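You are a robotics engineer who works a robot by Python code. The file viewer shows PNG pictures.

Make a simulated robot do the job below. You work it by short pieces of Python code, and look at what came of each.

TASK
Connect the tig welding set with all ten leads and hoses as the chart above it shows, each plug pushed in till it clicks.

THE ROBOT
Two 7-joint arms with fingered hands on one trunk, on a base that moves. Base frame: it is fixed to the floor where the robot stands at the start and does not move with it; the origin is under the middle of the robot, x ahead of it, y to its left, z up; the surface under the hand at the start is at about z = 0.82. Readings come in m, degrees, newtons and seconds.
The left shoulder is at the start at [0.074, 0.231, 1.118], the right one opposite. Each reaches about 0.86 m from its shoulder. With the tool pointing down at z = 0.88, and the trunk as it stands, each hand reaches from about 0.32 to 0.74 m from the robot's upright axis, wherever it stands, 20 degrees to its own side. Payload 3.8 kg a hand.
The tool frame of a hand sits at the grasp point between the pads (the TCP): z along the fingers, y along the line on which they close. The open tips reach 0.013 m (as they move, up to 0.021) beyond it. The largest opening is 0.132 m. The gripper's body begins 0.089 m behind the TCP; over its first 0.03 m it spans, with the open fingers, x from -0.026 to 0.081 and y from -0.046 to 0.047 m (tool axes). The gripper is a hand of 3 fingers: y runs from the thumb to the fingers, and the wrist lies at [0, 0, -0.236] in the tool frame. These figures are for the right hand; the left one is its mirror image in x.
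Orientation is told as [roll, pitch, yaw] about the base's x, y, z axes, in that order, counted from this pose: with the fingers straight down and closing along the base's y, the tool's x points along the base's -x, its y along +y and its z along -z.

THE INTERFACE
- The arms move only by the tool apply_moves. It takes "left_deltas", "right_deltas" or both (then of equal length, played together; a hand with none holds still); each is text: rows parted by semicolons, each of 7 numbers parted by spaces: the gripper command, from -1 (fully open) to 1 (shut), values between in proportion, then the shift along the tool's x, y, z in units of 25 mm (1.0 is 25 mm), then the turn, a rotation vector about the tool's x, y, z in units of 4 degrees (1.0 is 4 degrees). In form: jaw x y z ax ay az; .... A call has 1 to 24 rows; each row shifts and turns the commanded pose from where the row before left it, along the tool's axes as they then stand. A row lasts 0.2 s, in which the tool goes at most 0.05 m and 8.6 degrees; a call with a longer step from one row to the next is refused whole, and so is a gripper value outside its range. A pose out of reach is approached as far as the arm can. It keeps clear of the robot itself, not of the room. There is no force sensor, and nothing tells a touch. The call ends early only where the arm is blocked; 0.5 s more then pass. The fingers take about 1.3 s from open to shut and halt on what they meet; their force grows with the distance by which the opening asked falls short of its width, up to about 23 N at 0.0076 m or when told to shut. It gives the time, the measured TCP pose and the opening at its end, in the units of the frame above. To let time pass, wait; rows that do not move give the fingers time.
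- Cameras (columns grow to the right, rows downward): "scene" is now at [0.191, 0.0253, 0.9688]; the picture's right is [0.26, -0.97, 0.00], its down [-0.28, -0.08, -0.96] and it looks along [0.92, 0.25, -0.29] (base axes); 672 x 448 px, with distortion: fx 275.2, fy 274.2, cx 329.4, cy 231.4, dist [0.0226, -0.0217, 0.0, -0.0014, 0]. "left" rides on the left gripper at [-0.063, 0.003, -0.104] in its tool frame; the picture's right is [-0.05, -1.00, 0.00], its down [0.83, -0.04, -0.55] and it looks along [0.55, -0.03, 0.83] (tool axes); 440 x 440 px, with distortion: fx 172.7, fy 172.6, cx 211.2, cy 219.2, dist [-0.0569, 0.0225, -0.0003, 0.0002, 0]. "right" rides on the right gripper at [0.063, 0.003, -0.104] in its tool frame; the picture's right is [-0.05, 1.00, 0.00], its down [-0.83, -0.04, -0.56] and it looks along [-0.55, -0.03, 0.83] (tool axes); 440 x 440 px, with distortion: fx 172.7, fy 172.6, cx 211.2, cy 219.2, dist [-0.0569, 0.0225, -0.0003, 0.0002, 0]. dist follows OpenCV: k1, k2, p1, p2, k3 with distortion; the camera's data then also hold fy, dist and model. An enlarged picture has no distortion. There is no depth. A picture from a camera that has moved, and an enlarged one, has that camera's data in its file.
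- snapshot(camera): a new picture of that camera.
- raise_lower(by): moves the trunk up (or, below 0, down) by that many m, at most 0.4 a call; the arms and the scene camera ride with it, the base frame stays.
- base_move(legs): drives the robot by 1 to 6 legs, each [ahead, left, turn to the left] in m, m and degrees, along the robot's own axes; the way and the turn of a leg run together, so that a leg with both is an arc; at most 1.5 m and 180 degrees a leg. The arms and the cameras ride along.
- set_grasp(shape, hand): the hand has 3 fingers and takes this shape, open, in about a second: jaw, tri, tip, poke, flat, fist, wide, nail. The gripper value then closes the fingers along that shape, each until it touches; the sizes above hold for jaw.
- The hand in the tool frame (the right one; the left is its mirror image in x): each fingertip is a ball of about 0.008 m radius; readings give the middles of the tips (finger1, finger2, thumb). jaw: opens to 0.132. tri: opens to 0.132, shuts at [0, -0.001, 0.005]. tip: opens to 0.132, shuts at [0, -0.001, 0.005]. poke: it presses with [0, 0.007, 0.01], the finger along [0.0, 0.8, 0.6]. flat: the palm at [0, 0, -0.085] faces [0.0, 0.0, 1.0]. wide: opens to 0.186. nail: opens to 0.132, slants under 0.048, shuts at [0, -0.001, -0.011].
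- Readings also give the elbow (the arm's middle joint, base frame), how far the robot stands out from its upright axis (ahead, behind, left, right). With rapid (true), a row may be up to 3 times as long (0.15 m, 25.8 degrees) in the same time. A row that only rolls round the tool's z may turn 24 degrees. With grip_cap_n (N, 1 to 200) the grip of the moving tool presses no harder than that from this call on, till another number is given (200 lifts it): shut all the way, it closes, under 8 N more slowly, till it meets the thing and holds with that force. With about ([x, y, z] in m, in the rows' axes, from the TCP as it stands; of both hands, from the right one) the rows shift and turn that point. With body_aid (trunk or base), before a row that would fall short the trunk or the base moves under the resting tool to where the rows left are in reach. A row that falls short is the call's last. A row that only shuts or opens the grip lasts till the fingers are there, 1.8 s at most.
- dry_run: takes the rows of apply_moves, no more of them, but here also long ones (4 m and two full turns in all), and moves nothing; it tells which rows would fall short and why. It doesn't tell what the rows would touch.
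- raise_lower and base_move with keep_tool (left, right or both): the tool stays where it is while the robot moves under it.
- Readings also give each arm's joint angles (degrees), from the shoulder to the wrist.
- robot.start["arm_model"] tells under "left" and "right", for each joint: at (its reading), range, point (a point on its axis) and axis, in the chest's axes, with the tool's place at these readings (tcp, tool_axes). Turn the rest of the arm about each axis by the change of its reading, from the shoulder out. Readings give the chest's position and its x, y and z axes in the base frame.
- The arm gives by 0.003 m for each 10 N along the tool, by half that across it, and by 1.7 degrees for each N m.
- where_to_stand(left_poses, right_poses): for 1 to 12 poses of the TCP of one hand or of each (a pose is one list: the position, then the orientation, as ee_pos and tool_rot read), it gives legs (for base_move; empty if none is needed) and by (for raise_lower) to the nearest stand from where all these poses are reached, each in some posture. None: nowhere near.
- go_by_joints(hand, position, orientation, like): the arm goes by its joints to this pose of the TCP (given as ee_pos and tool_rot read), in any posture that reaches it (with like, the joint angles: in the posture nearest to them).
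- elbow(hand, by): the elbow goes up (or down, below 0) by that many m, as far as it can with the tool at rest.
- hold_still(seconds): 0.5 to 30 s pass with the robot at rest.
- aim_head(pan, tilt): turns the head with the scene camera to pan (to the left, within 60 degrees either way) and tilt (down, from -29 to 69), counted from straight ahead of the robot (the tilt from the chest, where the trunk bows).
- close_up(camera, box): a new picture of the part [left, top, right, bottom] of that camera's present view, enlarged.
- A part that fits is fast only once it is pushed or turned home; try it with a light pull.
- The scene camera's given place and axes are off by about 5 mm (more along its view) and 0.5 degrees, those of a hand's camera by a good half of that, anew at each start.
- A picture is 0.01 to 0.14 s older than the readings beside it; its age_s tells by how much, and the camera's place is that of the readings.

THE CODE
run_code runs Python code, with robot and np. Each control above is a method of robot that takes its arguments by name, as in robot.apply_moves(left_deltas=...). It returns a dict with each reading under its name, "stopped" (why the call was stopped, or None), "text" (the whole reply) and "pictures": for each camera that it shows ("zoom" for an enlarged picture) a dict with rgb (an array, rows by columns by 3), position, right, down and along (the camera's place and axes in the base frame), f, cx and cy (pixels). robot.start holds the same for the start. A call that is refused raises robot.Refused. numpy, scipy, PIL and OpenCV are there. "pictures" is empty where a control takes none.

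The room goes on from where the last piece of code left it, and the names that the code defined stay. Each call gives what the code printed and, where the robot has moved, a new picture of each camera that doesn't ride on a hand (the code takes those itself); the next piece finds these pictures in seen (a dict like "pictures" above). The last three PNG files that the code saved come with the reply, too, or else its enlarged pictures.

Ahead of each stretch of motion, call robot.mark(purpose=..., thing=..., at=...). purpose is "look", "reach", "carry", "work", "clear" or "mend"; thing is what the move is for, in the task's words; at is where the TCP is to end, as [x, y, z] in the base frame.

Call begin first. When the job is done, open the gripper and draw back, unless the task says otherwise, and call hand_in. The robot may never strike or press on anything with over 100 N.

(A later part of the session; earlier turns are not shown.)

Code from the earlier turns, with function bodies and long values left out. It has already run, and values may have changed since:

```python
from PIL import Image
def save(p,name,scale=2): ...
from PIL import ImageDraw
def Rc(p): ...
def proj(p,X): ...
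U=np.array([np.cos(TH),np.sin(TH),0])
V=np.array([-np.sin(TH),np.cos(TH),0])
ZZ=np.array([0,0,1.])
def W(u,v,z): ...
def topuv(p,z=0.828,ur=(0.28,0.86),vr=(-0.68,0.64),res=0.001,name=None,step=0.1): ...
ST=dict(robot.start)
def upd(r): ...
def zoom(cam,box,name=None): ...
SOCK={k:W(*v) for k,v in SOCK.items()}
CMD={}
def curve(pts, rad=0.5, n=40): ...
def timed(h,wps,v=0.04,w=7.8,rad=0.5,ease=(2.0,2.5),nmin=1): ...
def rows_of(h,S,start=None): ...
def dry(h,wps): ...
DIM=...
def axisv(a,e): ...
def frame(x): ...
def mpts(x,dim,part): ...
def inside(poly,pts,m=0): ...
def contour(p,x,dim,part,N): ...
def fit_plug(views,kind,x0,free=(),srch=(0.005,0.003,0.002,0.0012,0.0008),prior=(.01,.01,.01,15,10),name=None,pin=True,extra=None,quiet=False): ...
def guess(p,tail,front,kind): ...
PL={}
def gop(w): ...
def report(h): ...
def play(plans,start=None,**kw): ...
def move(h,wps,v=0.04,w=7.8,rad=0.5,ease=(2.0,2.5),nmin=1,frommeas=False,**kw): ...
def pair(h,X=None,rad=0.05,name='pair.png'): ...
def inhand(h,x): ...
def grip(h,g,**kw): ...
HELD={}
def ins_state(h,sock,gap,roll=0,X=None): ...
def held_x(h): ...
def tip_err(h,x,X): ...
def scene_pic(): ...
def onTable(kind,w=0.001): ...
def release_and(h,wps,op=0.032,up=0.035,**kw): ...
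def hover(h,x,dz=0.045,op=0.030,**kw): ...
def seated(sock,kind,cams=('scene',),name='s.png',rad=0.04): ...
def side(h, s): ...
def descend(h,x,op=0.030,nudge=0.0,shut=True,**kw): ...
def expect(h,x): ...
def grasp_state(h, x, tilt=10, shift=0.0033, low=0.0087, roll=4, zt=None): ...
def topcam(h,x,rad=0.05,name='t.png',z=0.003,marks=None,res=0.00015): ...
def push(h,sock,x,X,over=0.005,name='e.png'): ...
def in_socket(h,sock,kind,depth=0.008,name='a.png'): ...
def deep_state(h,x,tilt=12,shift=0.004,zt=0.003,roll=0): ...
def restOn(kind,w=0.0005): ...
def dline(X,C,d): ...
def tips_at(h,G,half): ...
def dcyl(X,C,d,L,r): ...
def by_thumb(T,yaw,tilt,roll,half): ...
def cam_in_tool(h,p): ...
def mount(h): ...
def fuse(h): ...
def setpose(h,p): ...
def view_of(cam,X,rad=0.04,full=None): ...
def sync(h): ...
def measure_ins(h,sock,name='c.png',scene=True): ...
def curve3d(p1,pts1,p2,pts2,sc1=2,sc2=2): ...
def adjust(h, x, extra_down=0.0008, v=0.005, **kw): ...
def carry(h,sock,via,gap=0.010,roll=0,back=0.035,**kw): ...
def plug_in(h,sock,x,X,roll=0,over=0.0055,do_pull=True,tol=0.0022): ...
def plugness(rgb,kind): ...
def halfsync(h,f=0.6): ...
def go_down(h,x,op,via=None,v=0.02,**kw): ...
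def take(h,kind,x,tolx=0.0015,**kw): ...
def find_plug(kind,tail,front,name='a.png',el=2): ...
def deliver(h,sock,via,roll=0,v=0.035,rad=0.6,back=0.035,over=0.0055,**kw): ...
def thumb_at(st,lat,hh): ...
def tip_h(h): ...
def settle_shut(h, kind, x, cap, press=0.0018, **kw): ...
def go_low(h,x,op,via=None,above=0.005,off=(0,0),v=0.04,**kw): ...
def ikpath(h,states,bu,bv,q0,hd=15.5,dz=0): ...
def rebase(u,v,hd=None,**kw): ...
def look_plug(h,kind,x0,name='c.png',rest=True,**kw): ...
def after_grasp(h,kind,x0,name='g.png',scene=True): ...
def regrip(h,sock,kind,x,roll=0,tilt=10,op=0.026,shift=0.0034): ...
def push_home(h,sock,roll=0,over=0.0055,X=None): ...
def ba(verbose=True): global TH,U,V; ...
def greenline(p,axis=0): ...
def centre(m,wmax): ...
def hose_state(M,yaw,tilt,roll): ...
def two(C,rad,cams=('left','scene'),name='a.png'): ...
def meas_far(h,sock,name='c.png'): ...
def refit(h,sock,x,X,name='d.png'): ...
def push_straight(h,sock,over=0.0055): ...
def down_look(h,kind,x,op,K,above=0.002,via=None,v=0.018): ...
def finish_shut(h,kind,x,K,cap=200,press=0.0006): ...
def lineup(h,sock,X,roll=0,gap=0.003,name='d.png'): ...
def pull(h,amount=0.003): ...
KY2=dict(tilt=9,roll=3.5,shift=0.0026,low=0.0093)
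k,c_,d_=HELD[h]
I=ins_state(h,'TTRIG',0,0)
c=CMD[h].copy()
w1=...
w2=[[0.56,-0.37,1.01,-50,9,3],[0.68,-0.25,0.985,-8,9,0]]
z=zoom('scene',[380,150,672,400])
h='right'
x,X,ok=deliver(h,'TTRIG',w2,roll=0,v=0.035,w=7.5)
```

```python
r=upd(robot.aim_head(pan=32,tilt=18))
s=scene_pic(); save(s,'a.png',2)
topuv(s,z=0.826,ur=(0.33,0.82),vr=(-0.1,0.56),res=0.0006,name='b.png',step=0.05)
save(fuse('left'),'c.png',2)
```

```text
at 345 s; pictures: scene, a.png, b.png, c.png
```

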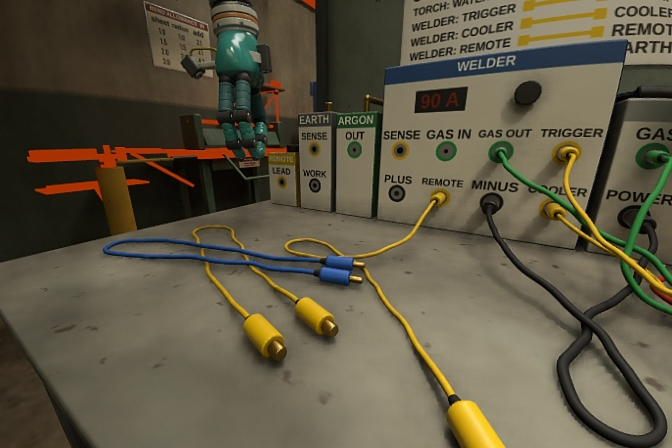

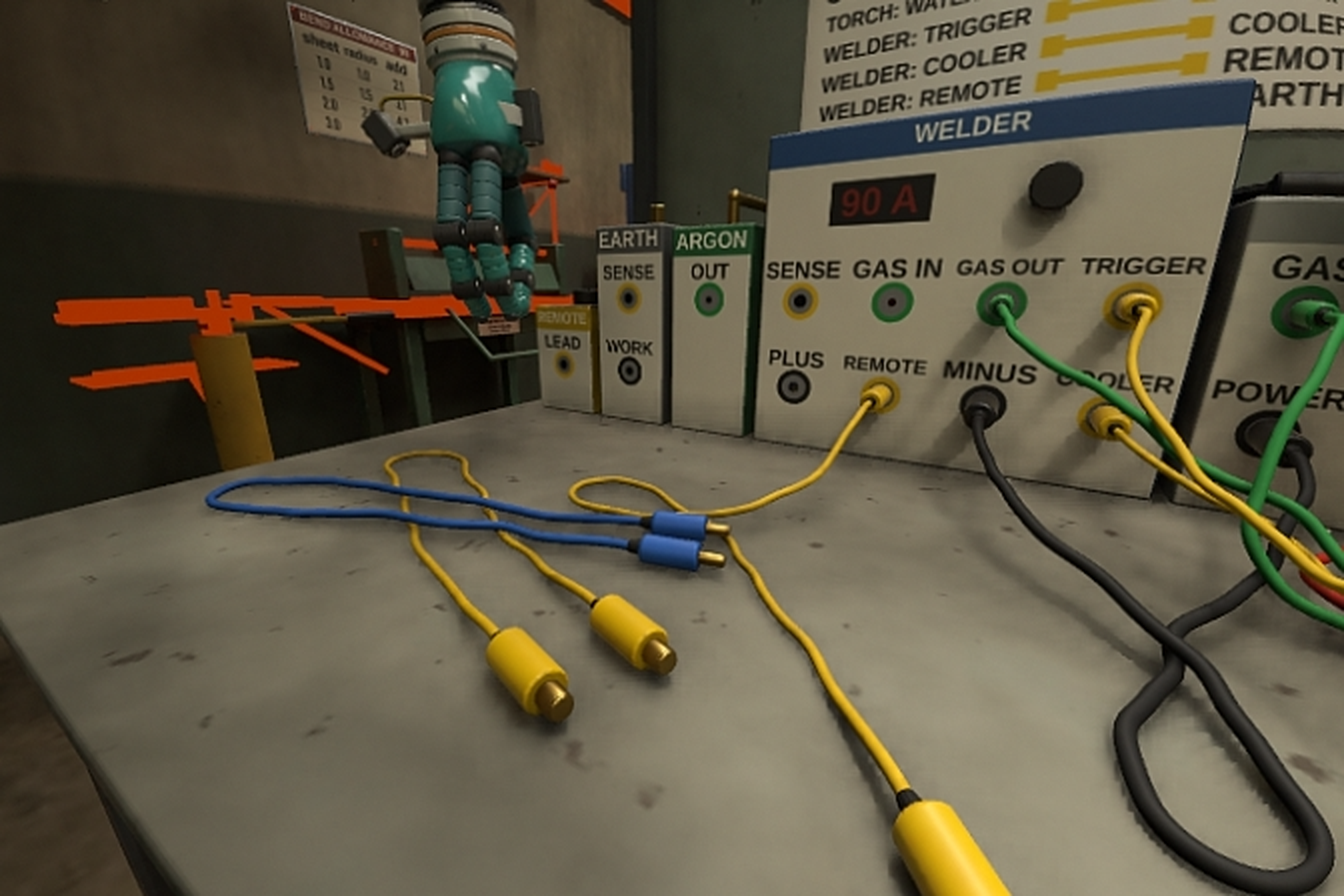

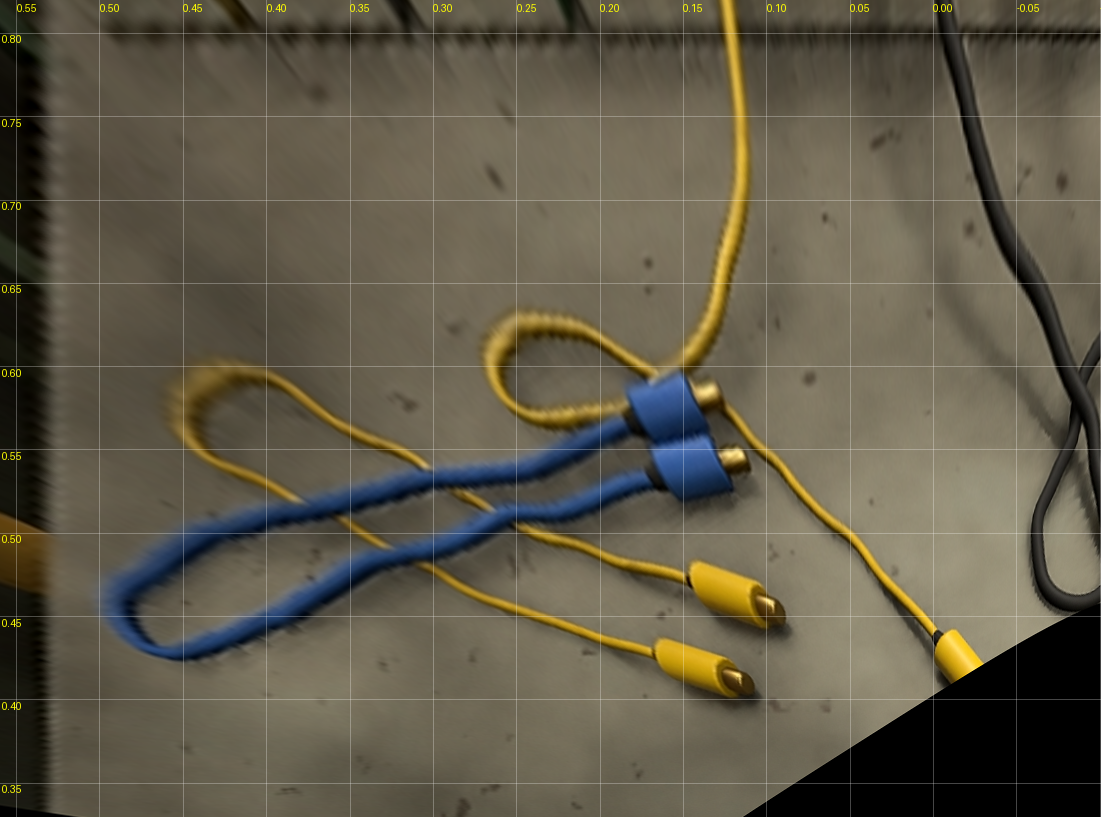

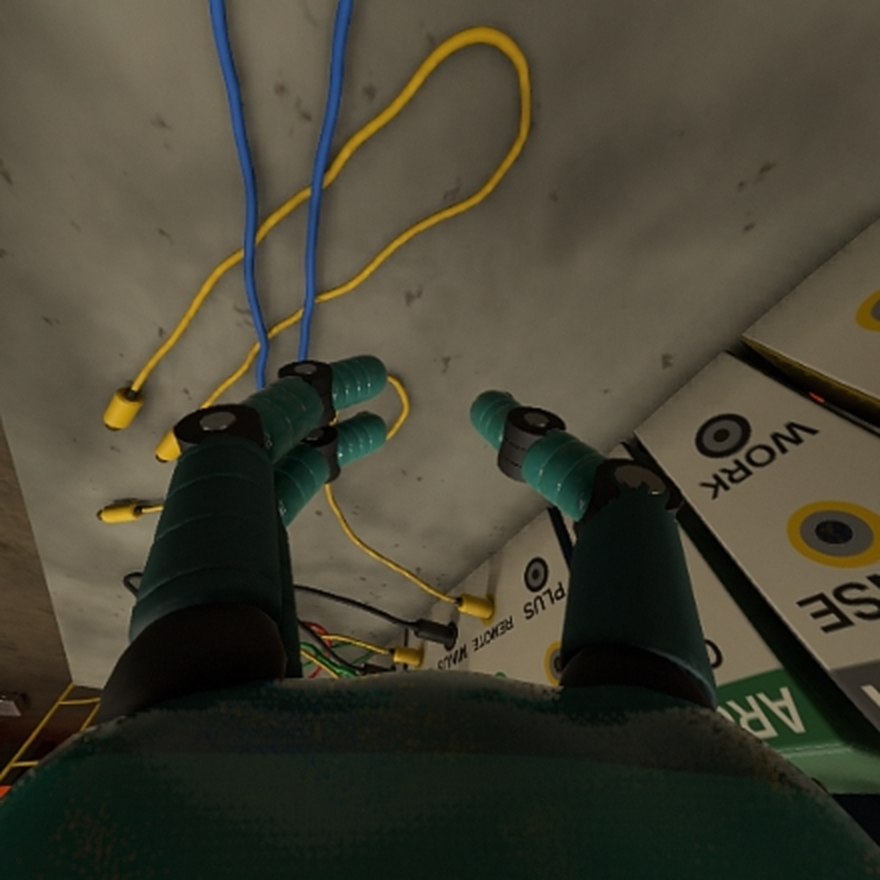

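```python
PL['bn']=find_plug('blue',(320,273),(349,278),name='a.png'); PL['bf']=find_plug('blue',(326,261),(353,264),name='b.png')
PL['ya1']=find_plug('yellow',(300,303),(326,326),name='c.png'); PL['ya2']=find_plug('yellow',(249,319),(273,346),name='c.png')
r=upd(robot.aim_head(pan=-28,tilt=10))
p=view_of('scene',W(0.80,-0.48,1.0),0.09); save(p,'c.png',2); PLV=p
```

```text
blue uvz [0.5295 0.1388 0.8293] yaw,el [-74.2   0.4] n [46, 37] inl 0.9 offs [[0.0, -0.2]] dim 
blue uvz [0.5674 0.1545 0.8291] yaw,el [-72.    0.1] n [27, 28] inl 0.93 offs [[0.0, 0.5]] dim 
yellow uvz [0.4572 0.1155 0.8302] yaw,el [-109.5   -0.3] n [55, 22] inl 0.87 offs [[-0.0, 0.1]] dim 
yellow uvz [0.4152 0.1348 0.8302] yaw,el [-107.6   -0.7] n [59, 20] inl 0.87 offs [[-0.2, 0.5]] dim
at 347 s; pictures: scene, a.png, b.png, c.png
```

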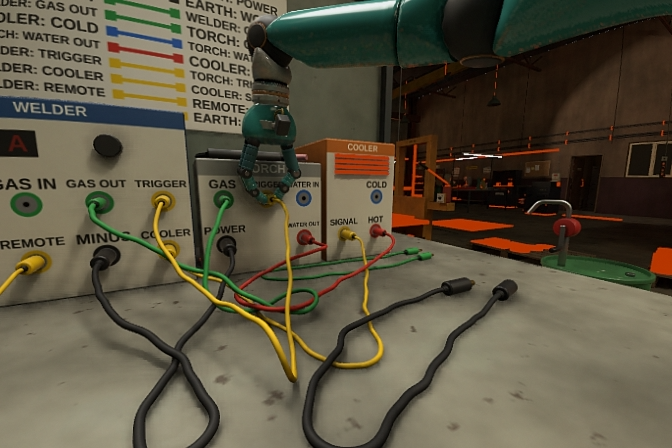

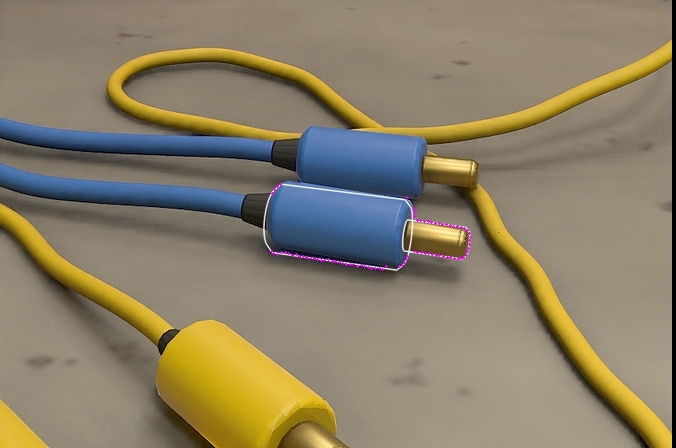

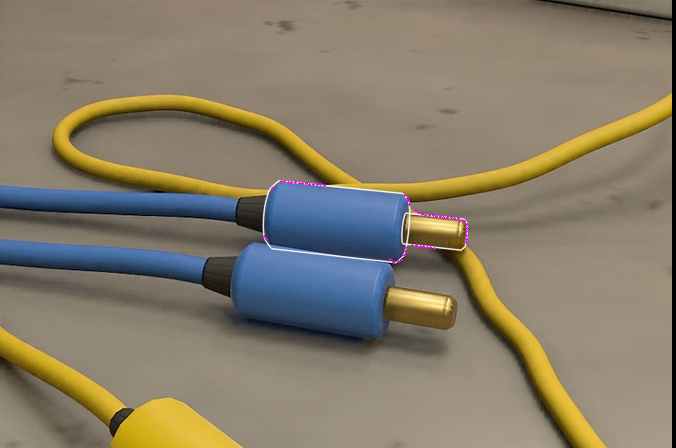

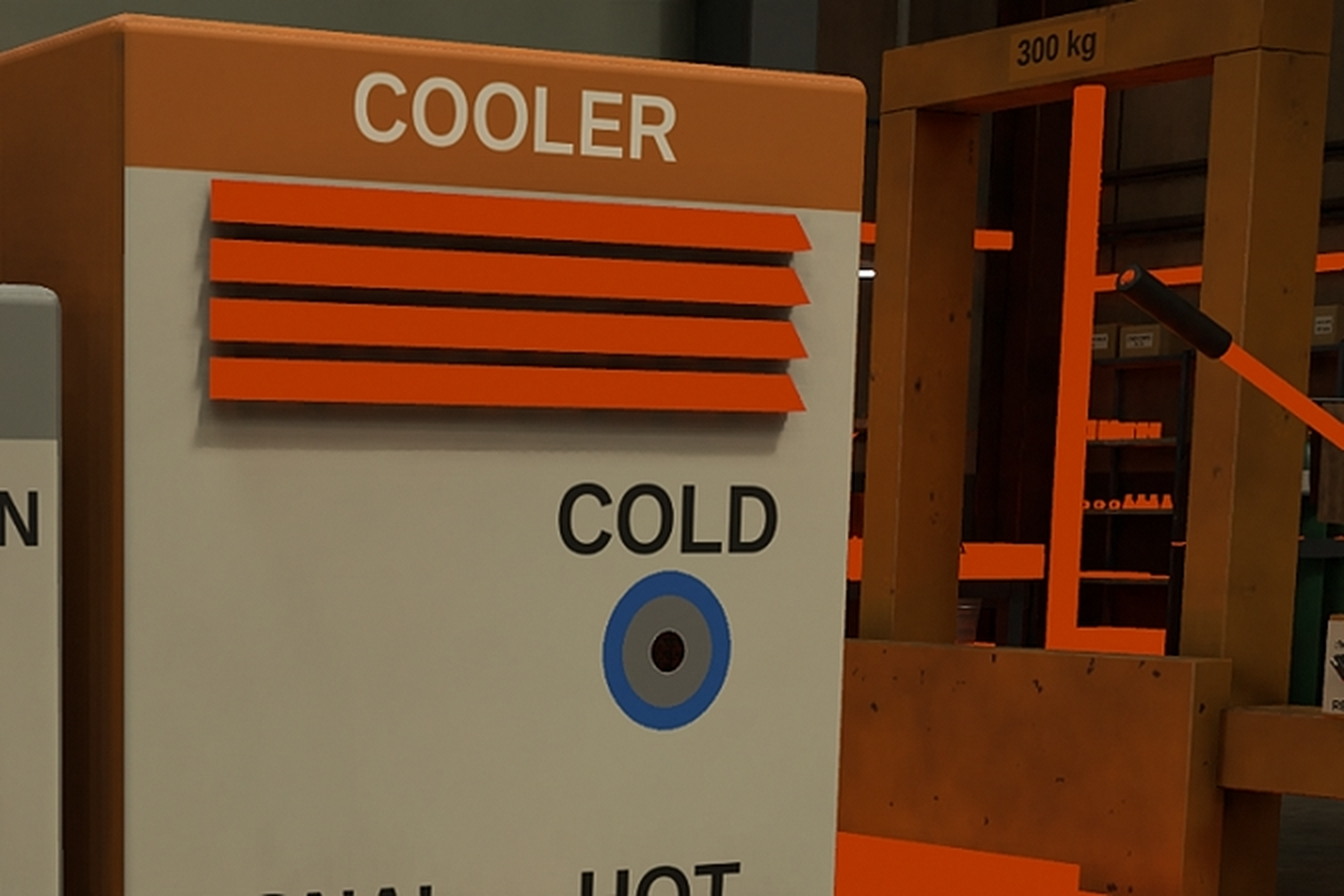

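```python
h='right'
halfsync(h)
KS=dict(tilt=4,roll=1.5,shift=0.0005,low=0.0095)
x=PL['bn']; Hh=hover(h,x,dz=0.035,op=0.025,**KS)
wps=[[0.70,-0.20,1.02,-8,9,0],[0.58,0.02,1.0,-45,6,0],[0.535,0.13,0.91,-72,4,1.5],Hh]
dry(h,wps+[grasp_state(h,x,**KS)])
robot.mark(purpose="reach",thing="first plug of the blue hose",at=W(*grasp_state(h,x,**KS)[:3]).tolist())
release_and(h,wps,op=0.028,up=0.03,v=0.042,w=8.2,rad=0.6); HELD.pop(h,None)
seated('TTRIG','yellow')
r=upd(robot.aim_head(pan=12,tilt=16))
x=look_plug(h,'blue',x); PL['bn']=x
topcam(h,x,rad=0.06,marks=(grasp_state(h,x,**KS),0.025),z=0.004)
```

```text
every row is in reach
right fingertips at the last pose, as now bent (base frame): [[0.474, 0.299, 0.829], [0.486, 0.278, 0.831], [0.455, 0.273, 0.831]]
right t 351.3 uvz [0.5282 0.1406 0.8709] err mm [-0.9  1.   0.5] rot err [-0.2  0.1 -0. ] open 0.0226 q [126.5, 4.3, -84.1, 66.1, 98.6, -85.5, 72.3]
TTRIG gap mm 0.2 ring 39
blue uvz [0.5312 0.1381 0.8288] yaw,el [-76.1   1.7] n [96, 17, 43, 22] inl 0.93 offs [[0.0, -0.0], [-0.2, 0.3]] dim 
in tool [ 1.2  0.6 42. ] [-0.999 -0.033  0.041]
at 353 s; pictures: scene, s.png, c.png, t.png
```

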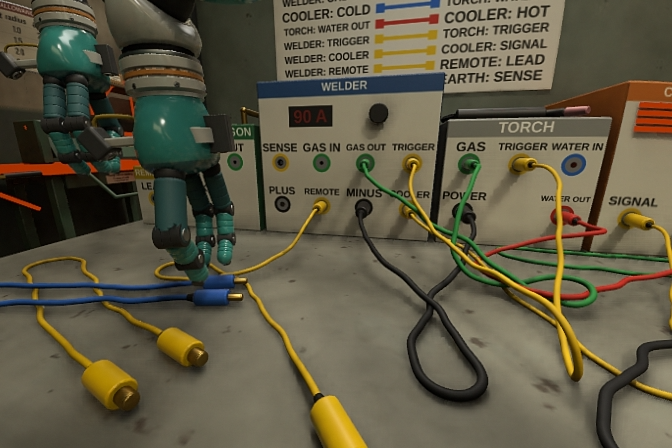

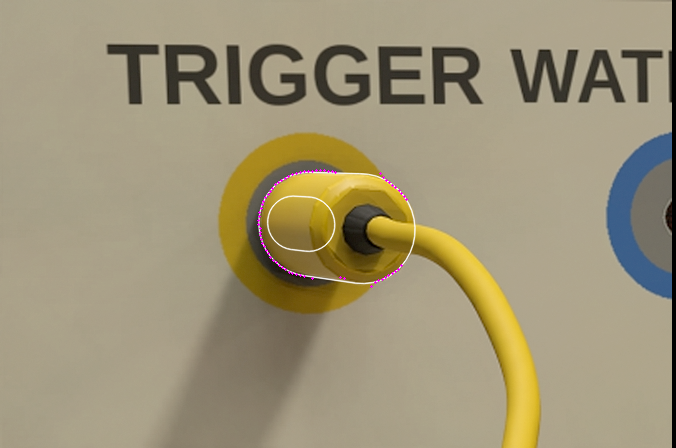

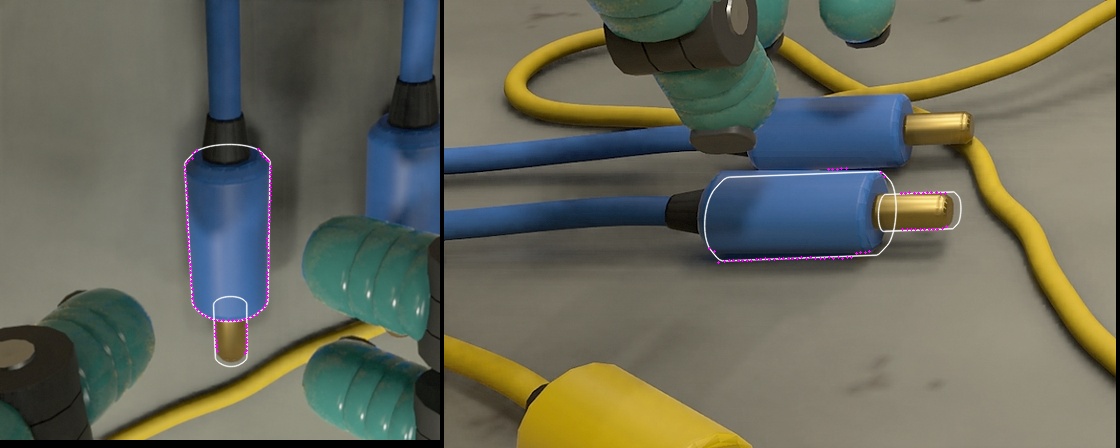

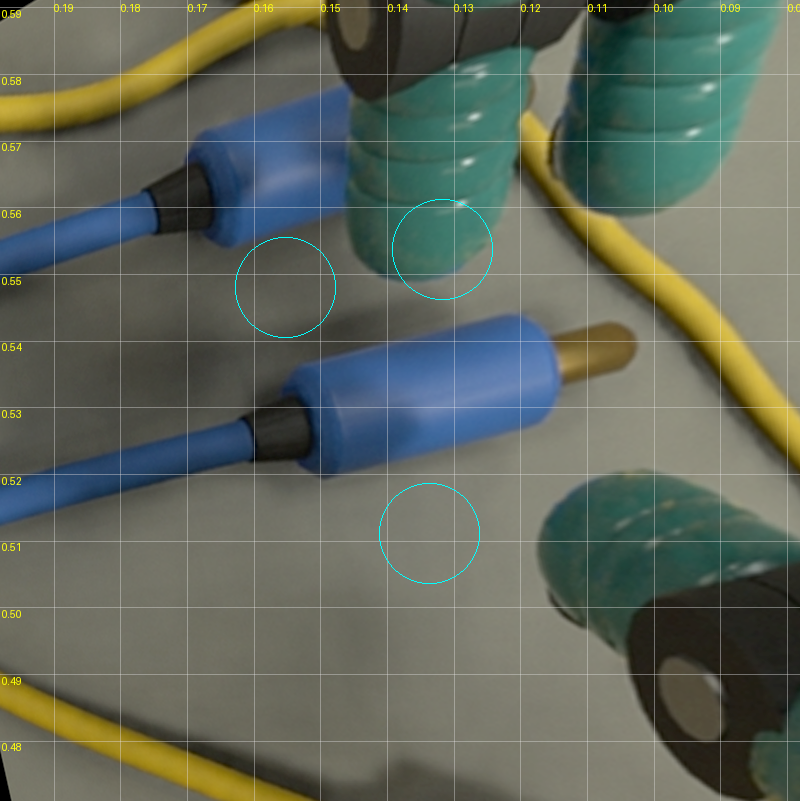

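```python
h='right'
halfsync(h); G=grasp_state(h,x,**KS); g=gop(0.025); off=np.array([-0.0018,-0.0004,0,0,0,0])
move(h,[list(G+off+[0,0,0.022,0,0,0])+[g],list(G+off+[0,0,0.002,0,0,0])+[g]],v=0.014,ease=(1.5,3.5))
x=look_plug(h,'blue',x); print(tip_h(h))
```

```text
right t 354.0 uvz [0.5282 0.1402 0.8382] err mm [-0.9  1.6  0.8] rot err [-0.3  0.   0.1] open 0.0247 q [123.3, 3.3, -85.9, 66.1, 96.2, -83.3, 74.5]
blue uvz [0.5306 0.1402 0.8295] yaw,el [-75.3  -1.5] n [93, 24, 46, 35] inl 0.89 offs [[-0.0, -0.0], [0.3, -0.3]] dim 
in tool [0.2 2.6 8.1] [-0.995  0.011  0.1  ]
[0.0113 0.0139 0.0124]
at 354 s; pictures: scene, c.png
```

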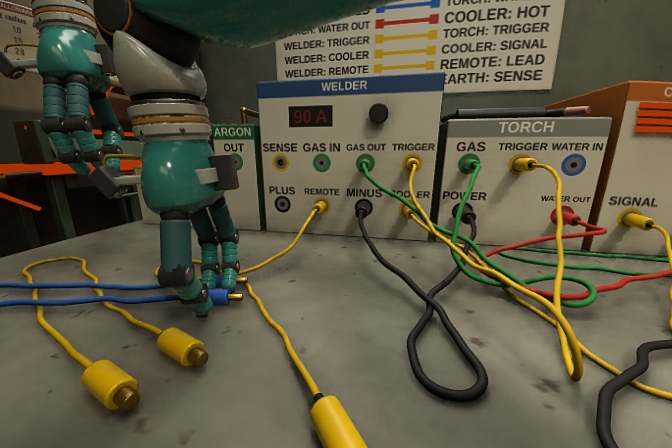

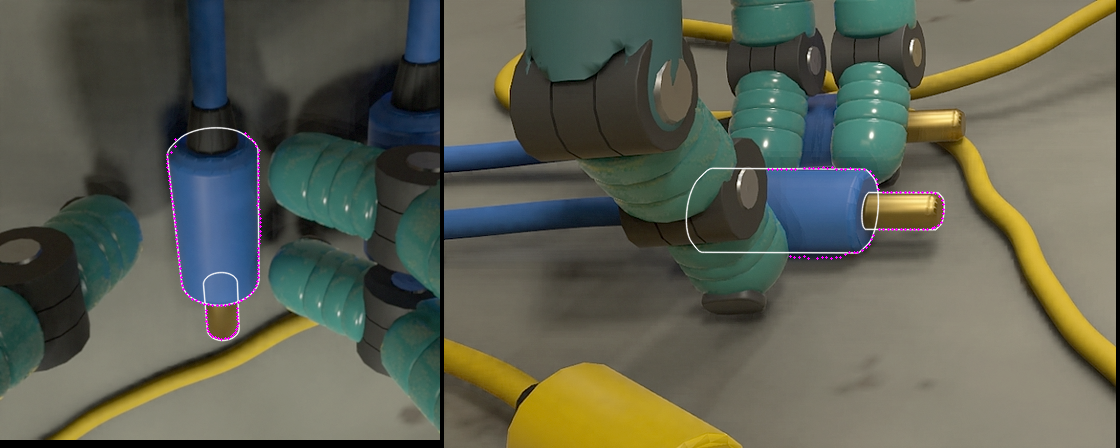

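```python
h='right'
b=CMD[h]+[0.0008,0.0008,-0.0042,0,0,0.5]
rows=list(timed(h,[b],v=0.003,w=3,ease=(1,1)))
play({h:np.array(rows+[rows[-1],np.r_[b,1.0]])},grip_cap_n=13)
x=after_grasp(h,'blue',expect(h,x)); print(tip_h(h))
```

```text
right t 356.2 uvz [0.5308 0.1406 0.8355] err mm [1.  1.3 2.3] rot err [-0.1  0.2  0.2] open 0.0142 q [123.1, 3.2, -86.1, 66.2, 95.6, -82.8, 74.7]
[[0.0116, 0.0138, 0.0055], [-0.0115, 0.0138, 0.0045], [-0.0001, -0.015, 0.0027]]
blue uvz [0.5304 0.1395 0.8296] yaw,el [-76.   -1.1] n [64, 24, 32, 31] inl 0.9 offs [[-0.0, 0.0], [-0.4, 0.6]] dim 
in hand [-0.2 -0.1  5.5] [-0.996 -0.002  0.089]
[0.0087 0.0113 0.0114]
at 356 s; pictures: scene, g.png
```

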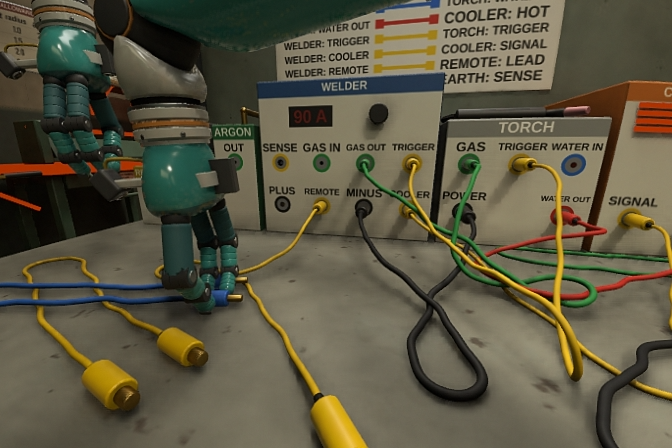

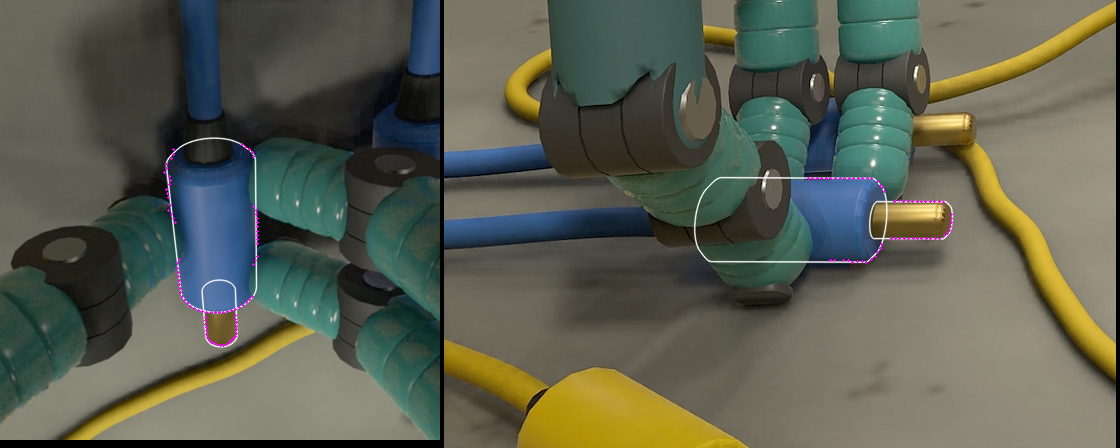

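```python
h='right'
I=ins_state(h,'WIN',0.012,0); print(I); c=CMD[h].copy()
w1=[[c[0]+0.002,c[1]-0.008,0.862,-76,4,2],[0.555,0.03,0.93,-80,3,2],[0.60,-0.18,0.985,-80,0,2],[0.665,-0.39,0.995,-76,0,2]]
dry(h,w1+[[0.70,-0.36,0.98,-35,4,0],I])
robot.mark(purpose="carry",thing="blue plug to torch WATER IN",at=W(*I[:3]).tolist())
move(h,w1,v=0.03,w=6,rad=0.6,ease=(3,3))
print(ST['right_fingertips'])
x=after_grasp(h,'blue',held_x(h),scene=False)
```

```text
[ 0.7635 -0.3106  0.9662  0.1139  5.0776  0.    ]
every row is in reach
right fingertips at the last pose, as now bent (base frame): [[0.803, -0.077, 0.958], [0.826, -0.071, 0.96], [0.823, -0.102, 0.961]]
right t 361.2 uvz [ 0.6639 -0.39    0.996 ] err mm [-1.1  0.   1. ] rot err [ 0.  -0.  -0.1] open 0.0147 q [115.3, 81.0, -76.6, 87.6, 103.2, -95.1, 20.0]
[[0.0116, 0.0138, 0.0055], [-0.0112, 0.0126, 0.0044], [-0.0001, -0.015, 0.0027]]
[[0.0116, 0.0138, 0.0055], [-0.0112, 0.0126, 0.0044], [-0.0001, -0.015, 0.0027]]
blue uvz [ 0.6643 -0.3917  0.9888] yaw,el [-75.7  -4.8] n [70, 24] inl 0.94 offs [[-0.0, -0.0]] dim 
in hand [-1.3 -0.3  7. ] [-0.996  0.005  0.085]
at 361 s; pictures: scene, g.png
```

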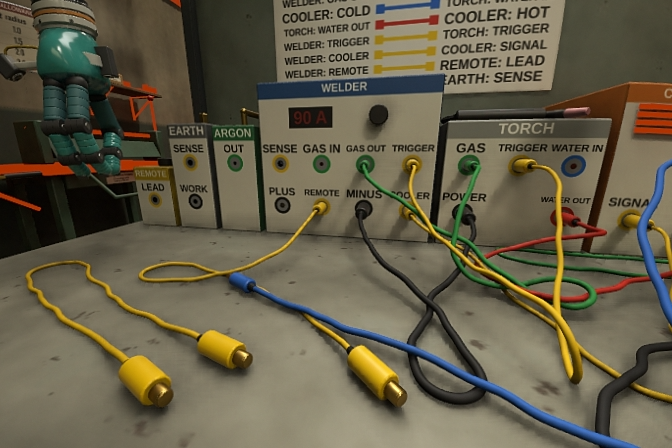

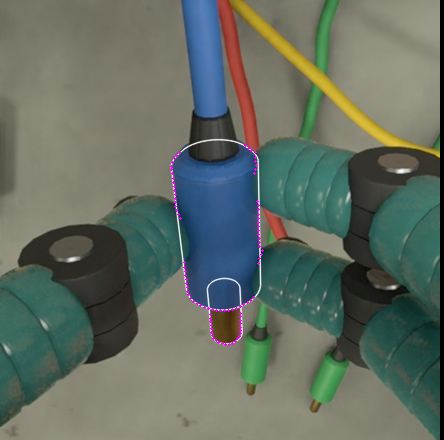

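```python
h='right'
r=upd(robot.aim_head(pan=-12,tilt=14))
carry(h,'WIN',[[0.69,-0.355,0.985,-35,4,0]],gap=0.010,roll=0,v=0.025,w=7,rad=0.6); print(ST['right_fingertips'])
if ST['right_opening']>0.008:
    x,X=measure_ins(h,'WIN')
    x,X=lineup(h,'WIN',X,0)
```

```text
right t 365.7 uvz [ 0.7642 -0.31    0.9659] err mm [-0.1  0.4 -1.7] rot err [0.  0.  0.1] open 0.0143 q [114.9, 58.8, -76.1, 64.1, 95.9, -92.1, -58.4]
[[0.0116, 0.0138, 0.0055], [-0.0125, 0.014, 0.0043], [-0.0001, -0.015, 0.0027]]
blue uvz [ 0.7663 -0.3104  0.9583] yaw,el [ 0.9 -0.2] n [74, 24, 0, 0] inl 0.73 offs [[-0.0, 0.0], [0.0, 0.0]] dim 
ring (np.float64(16.45), 50) vs model [ 1.  -0.2  0.5] | tip-socket mm [-11.    1.   -3.1] in hand [-2.  -0.5  7.9] [-0.996  0.018  0.087]
right t 366.6 uvz [ 0.7721 -0.3107  0.9703] err mm [-0.2  0.1 -0.3] rot err [0.1 0.3 0.2] open 0.0143 q [115.5, 57.1, -76.1, 60.3, 95.5, -92.6, -59.5]
blue uvz [ 0.7742 -0.3117  0.9635] yaw,el [0.4 0.8] n [72, 21, 4, 0] inl 0.64 offs [[-0.0, -0.0], [0.0, -0.8]] dim 
ring (np.float64(16.5), 52) vs model [ 0.8 -0.3  0.9] | tip-socket mm [-2.8 -0.4  2.2] in hand [-1.9 -0.6  7.7] [-0.997  0.025  0.072]
at 367 s; pictures: scene, c.png, d.png
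```

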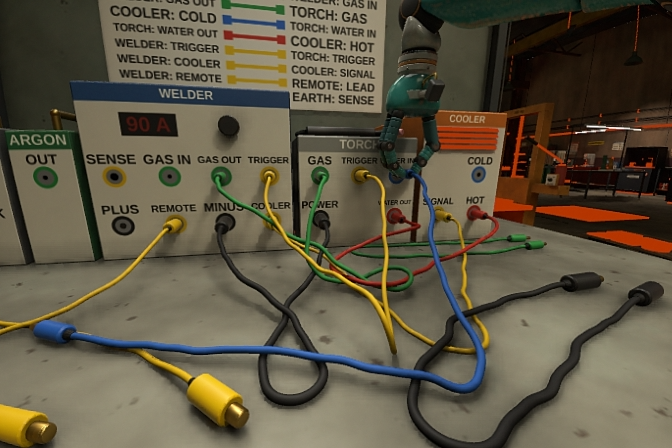

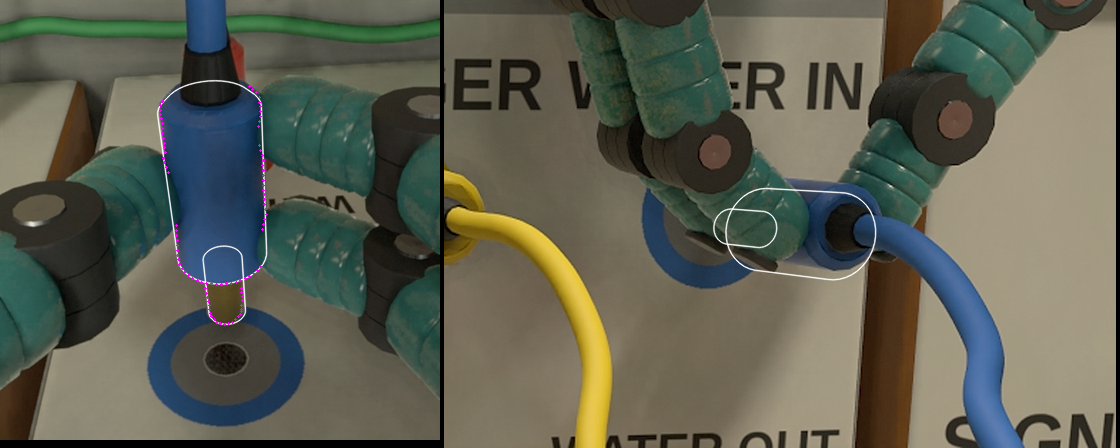

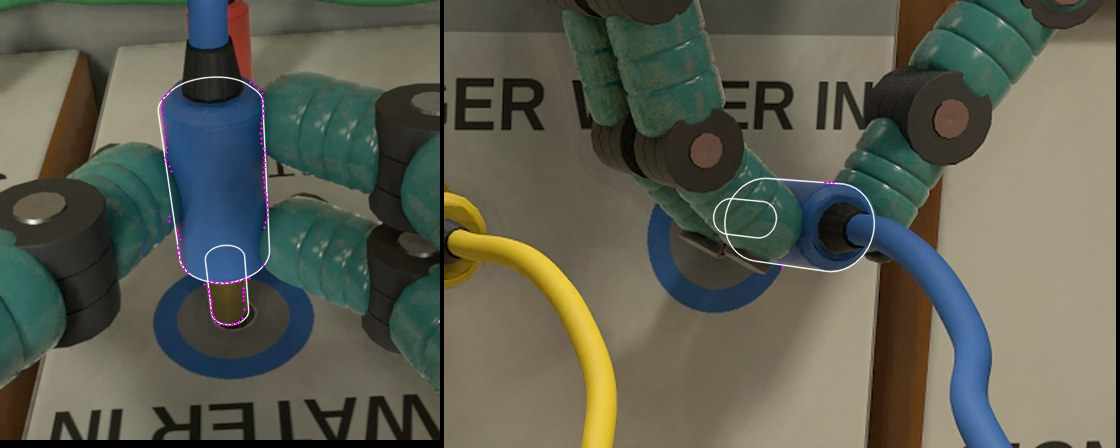

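```python
def ring_overlay(sock,X,x,kind,name='a.png',rad=0.04):
    p=view_of('scene',X-0.012*U,rad); Im=Image.fromarray(p['rgb']).resize((p['rgb'].shape[1]*2,p['rgb'].shape[0]*2),Image.LANCZOS); D=ImageDraw.Draw(Im)
    a=np.linspace(0,6.3,60)
    for Xc,col in ((X,(255,0,255)),(SOCK[sock],(0,255,0))):
        D.line([tuple(q*2+0.5) for q in proj(p,Xc+0.0167*(np.cos(a)[:,None]*V+np.sin(a)[:,None]*ZZ))],fill=col)
    C,d,e1,e2=frame(x); Lb,rb,Lp,rp=DIM[kind]
    for t,r in ((-Lb/2,rb),(Lb/2,rb),(Lb/2+Lp,rp)): D.line([tuple(q*2+0.5) for q in proj(p,C+d*t+r*(np.cos(a)[:,None]*e1+np.sin(a)[:,None]*e2))],fill=(255,255,255))
    Im.save(name); print('px/mm',np.linalg.norm(proj(p,X+0.001*ZZ)-proj(p,X))*2)
ring_overlay('WIN',X,x,'blue')
```

```text
px/mm 10.995887919587409
at 367 s; pictures: a.png
```

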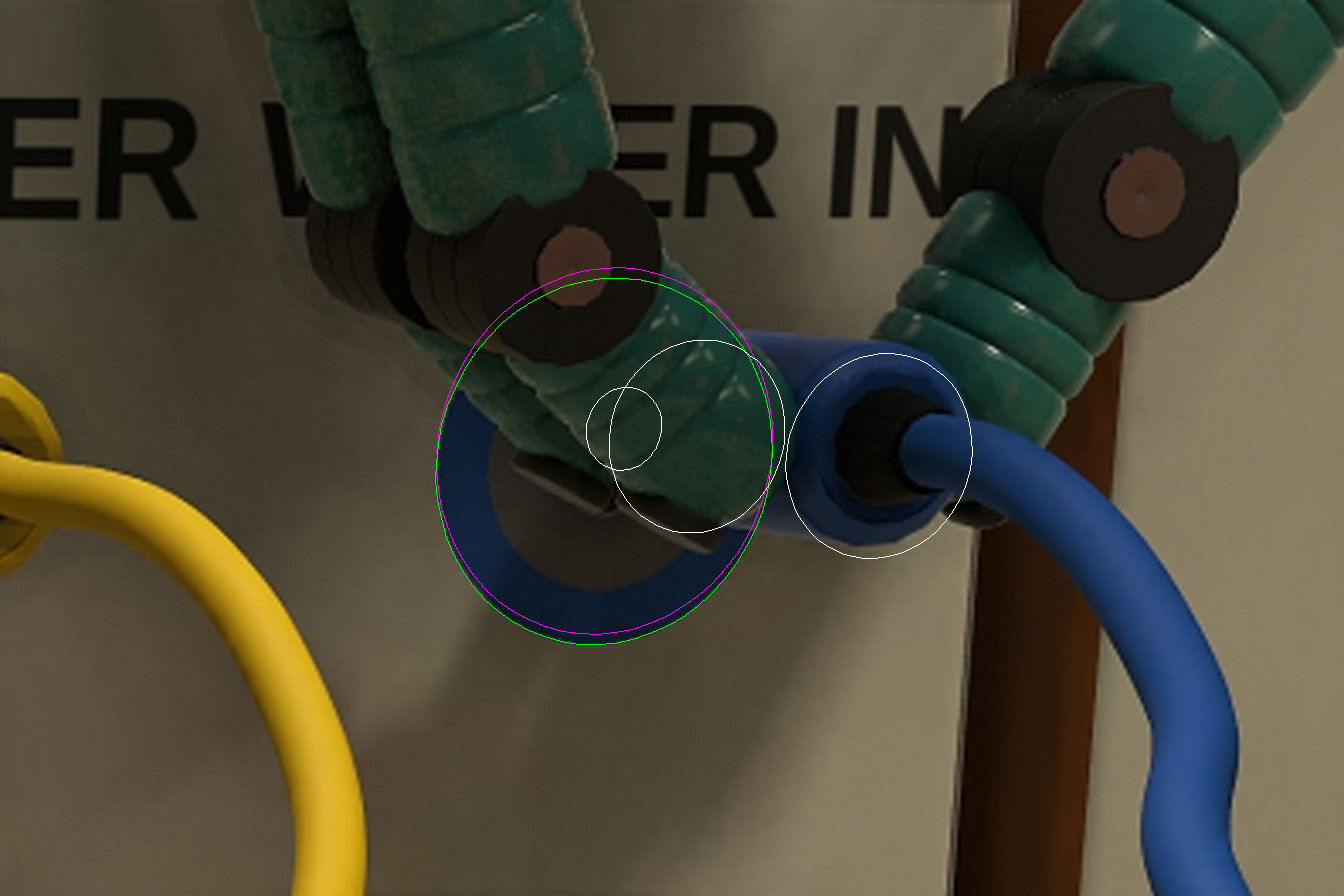

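```python
h='right'
k,c_,d_=HELD[h]; HELD[h]=(k,c_+np.array([0.0012,0,-0.0016]),d_)
move(h,[CMD[h]+[0.0015,0.0003,-0.0037,0,0,0]],v=0.004,ease=(1,1))
fuse(h); x=held_x(h); print(x, (tip_err(h,x,SOCK['WIN'])*1000).round(1))
ring_overlay('WIN',SOCK['WIN'],x,'blue')
two(SOCK['WIN']-0.015*U,0.03,cams=('right',),name='b.png')
```

```text
right t 367.5 uvz [ 0.7731 -0.3085  0.9675] err mm [-0.7  2.   0.6] rot err [0.  0.3 0.2] open 0.0143 q [115.3, 56.7, -76.1, 59.7, 95.3, -92.3, -59.7]
[ 0.7741 -0.3091  0.9612  0.4287  0.7113] [-2.1  1.9  0.8]
px/mm 11.005719916953481
at 368 s; pictures: scene, a.png, b.png
```

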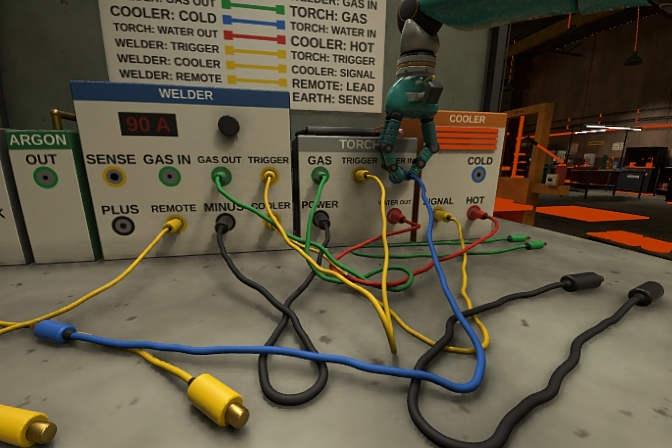

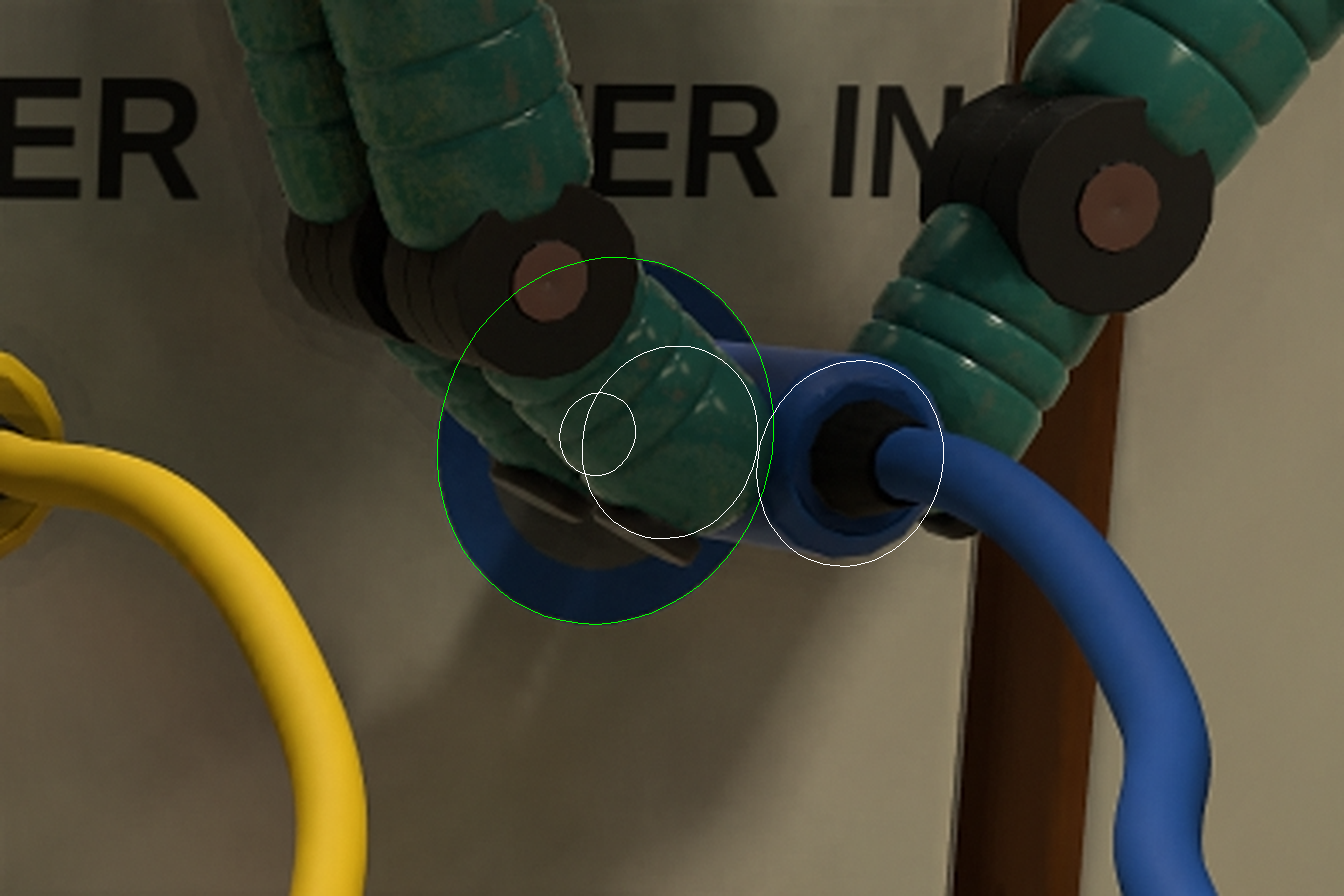

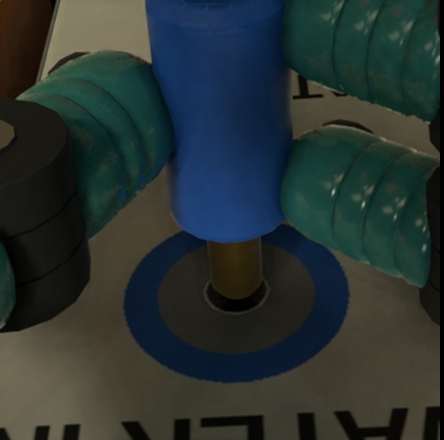

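```python
h='right'
a=CMD[h]+[0.001,0,-0.001,0,0,0]; b=a+[0.0105,0,0,0,0,0]
robot.mark(purpose="work",thing="blue plug into torch WATER IN",at=W(*b[:3]).tolist())
move(h,[a,b],v=0.003,rad=0.2,ease=(1,1)); print(ST['right_fingertips'])
x,X=measure_ins(h,'WIN',name='e.png')
```

```text
right t 368.8 uvz [ 0.7824 -0.3099  0.967 ] err mm [-2.9  0.6  1.1] rot err [0.1 0.2 0.3] open 0.0127 q [115.4, 54.5, -76.1, 55.2, 94.9, -92.5, -62.2]
[[0.0115, 0.0132, 0.0045], [-0.0125, 0.014, 0.0043], [0.0004, -0.0145, 0.004]]
blue uvz [ 0.7831 -0.3106  0.9591] yaw,el [-0.4  1.5] n [72, 9, 35, 0] inl 0.83 offs [[0.0, -0.0], [0.3, -0.7]] dim 
ring (np.float64(16.46), 43) vs model [0.3 0.  0.4] | tip-socket mm [ 6.6 -0.2 -1.2] in hand [-0.7 -0.4  6.7] [-0.998  0.007  0.058]
at 369 s; pictures: scene, e.png
```

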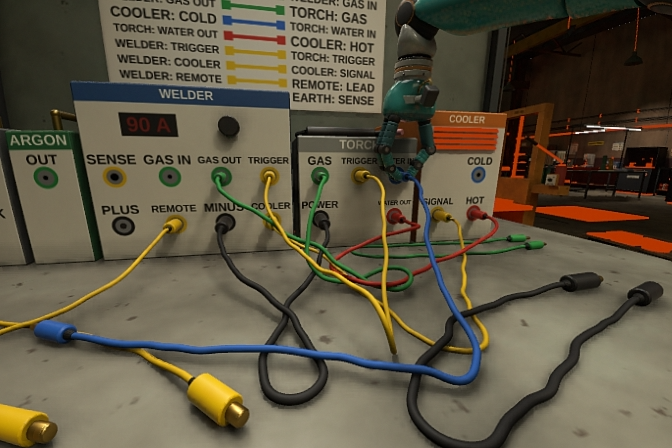

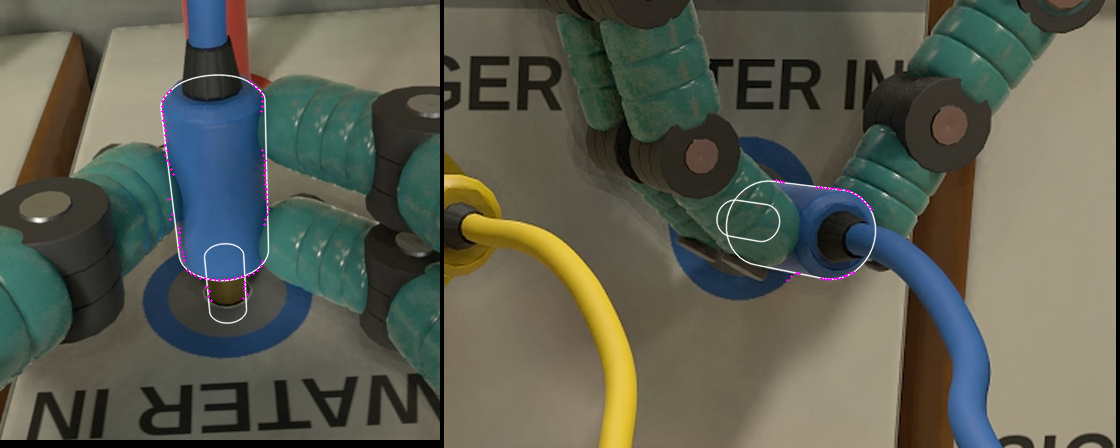

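```python
h='right'
b=CMD[h]+[0.0012,0,-0.001,0,0,0]; g=gop(0.026)
play({h:np.array([np.r_[b,1.0],np.r_[b,1.0],np.r_[b,g]])})
x=in_socket(h,'WIN','blue',0.007)
```

```text
right t 370.3 uvz [ 0.7858 -0.3102  0.9643] err mm [-0.6  0.3 -0.6] rot err [0.  0.2 0.2] open 0.0258 q [115.4, 54.1, -76.1, 54.4, 94.8, -92.3, -62.6]
blue uvz [ 0.7864 -0.3107  0.9573] yaw,el [-0.8  4.8] n [91, 15] inl 0.94 offs [[0.0, -0.0], [0.2, -0.9]] dim 
front face - socket mm [-4.9 -0.2 -2. ]
at 370 s; pictures: scene, a.png
```

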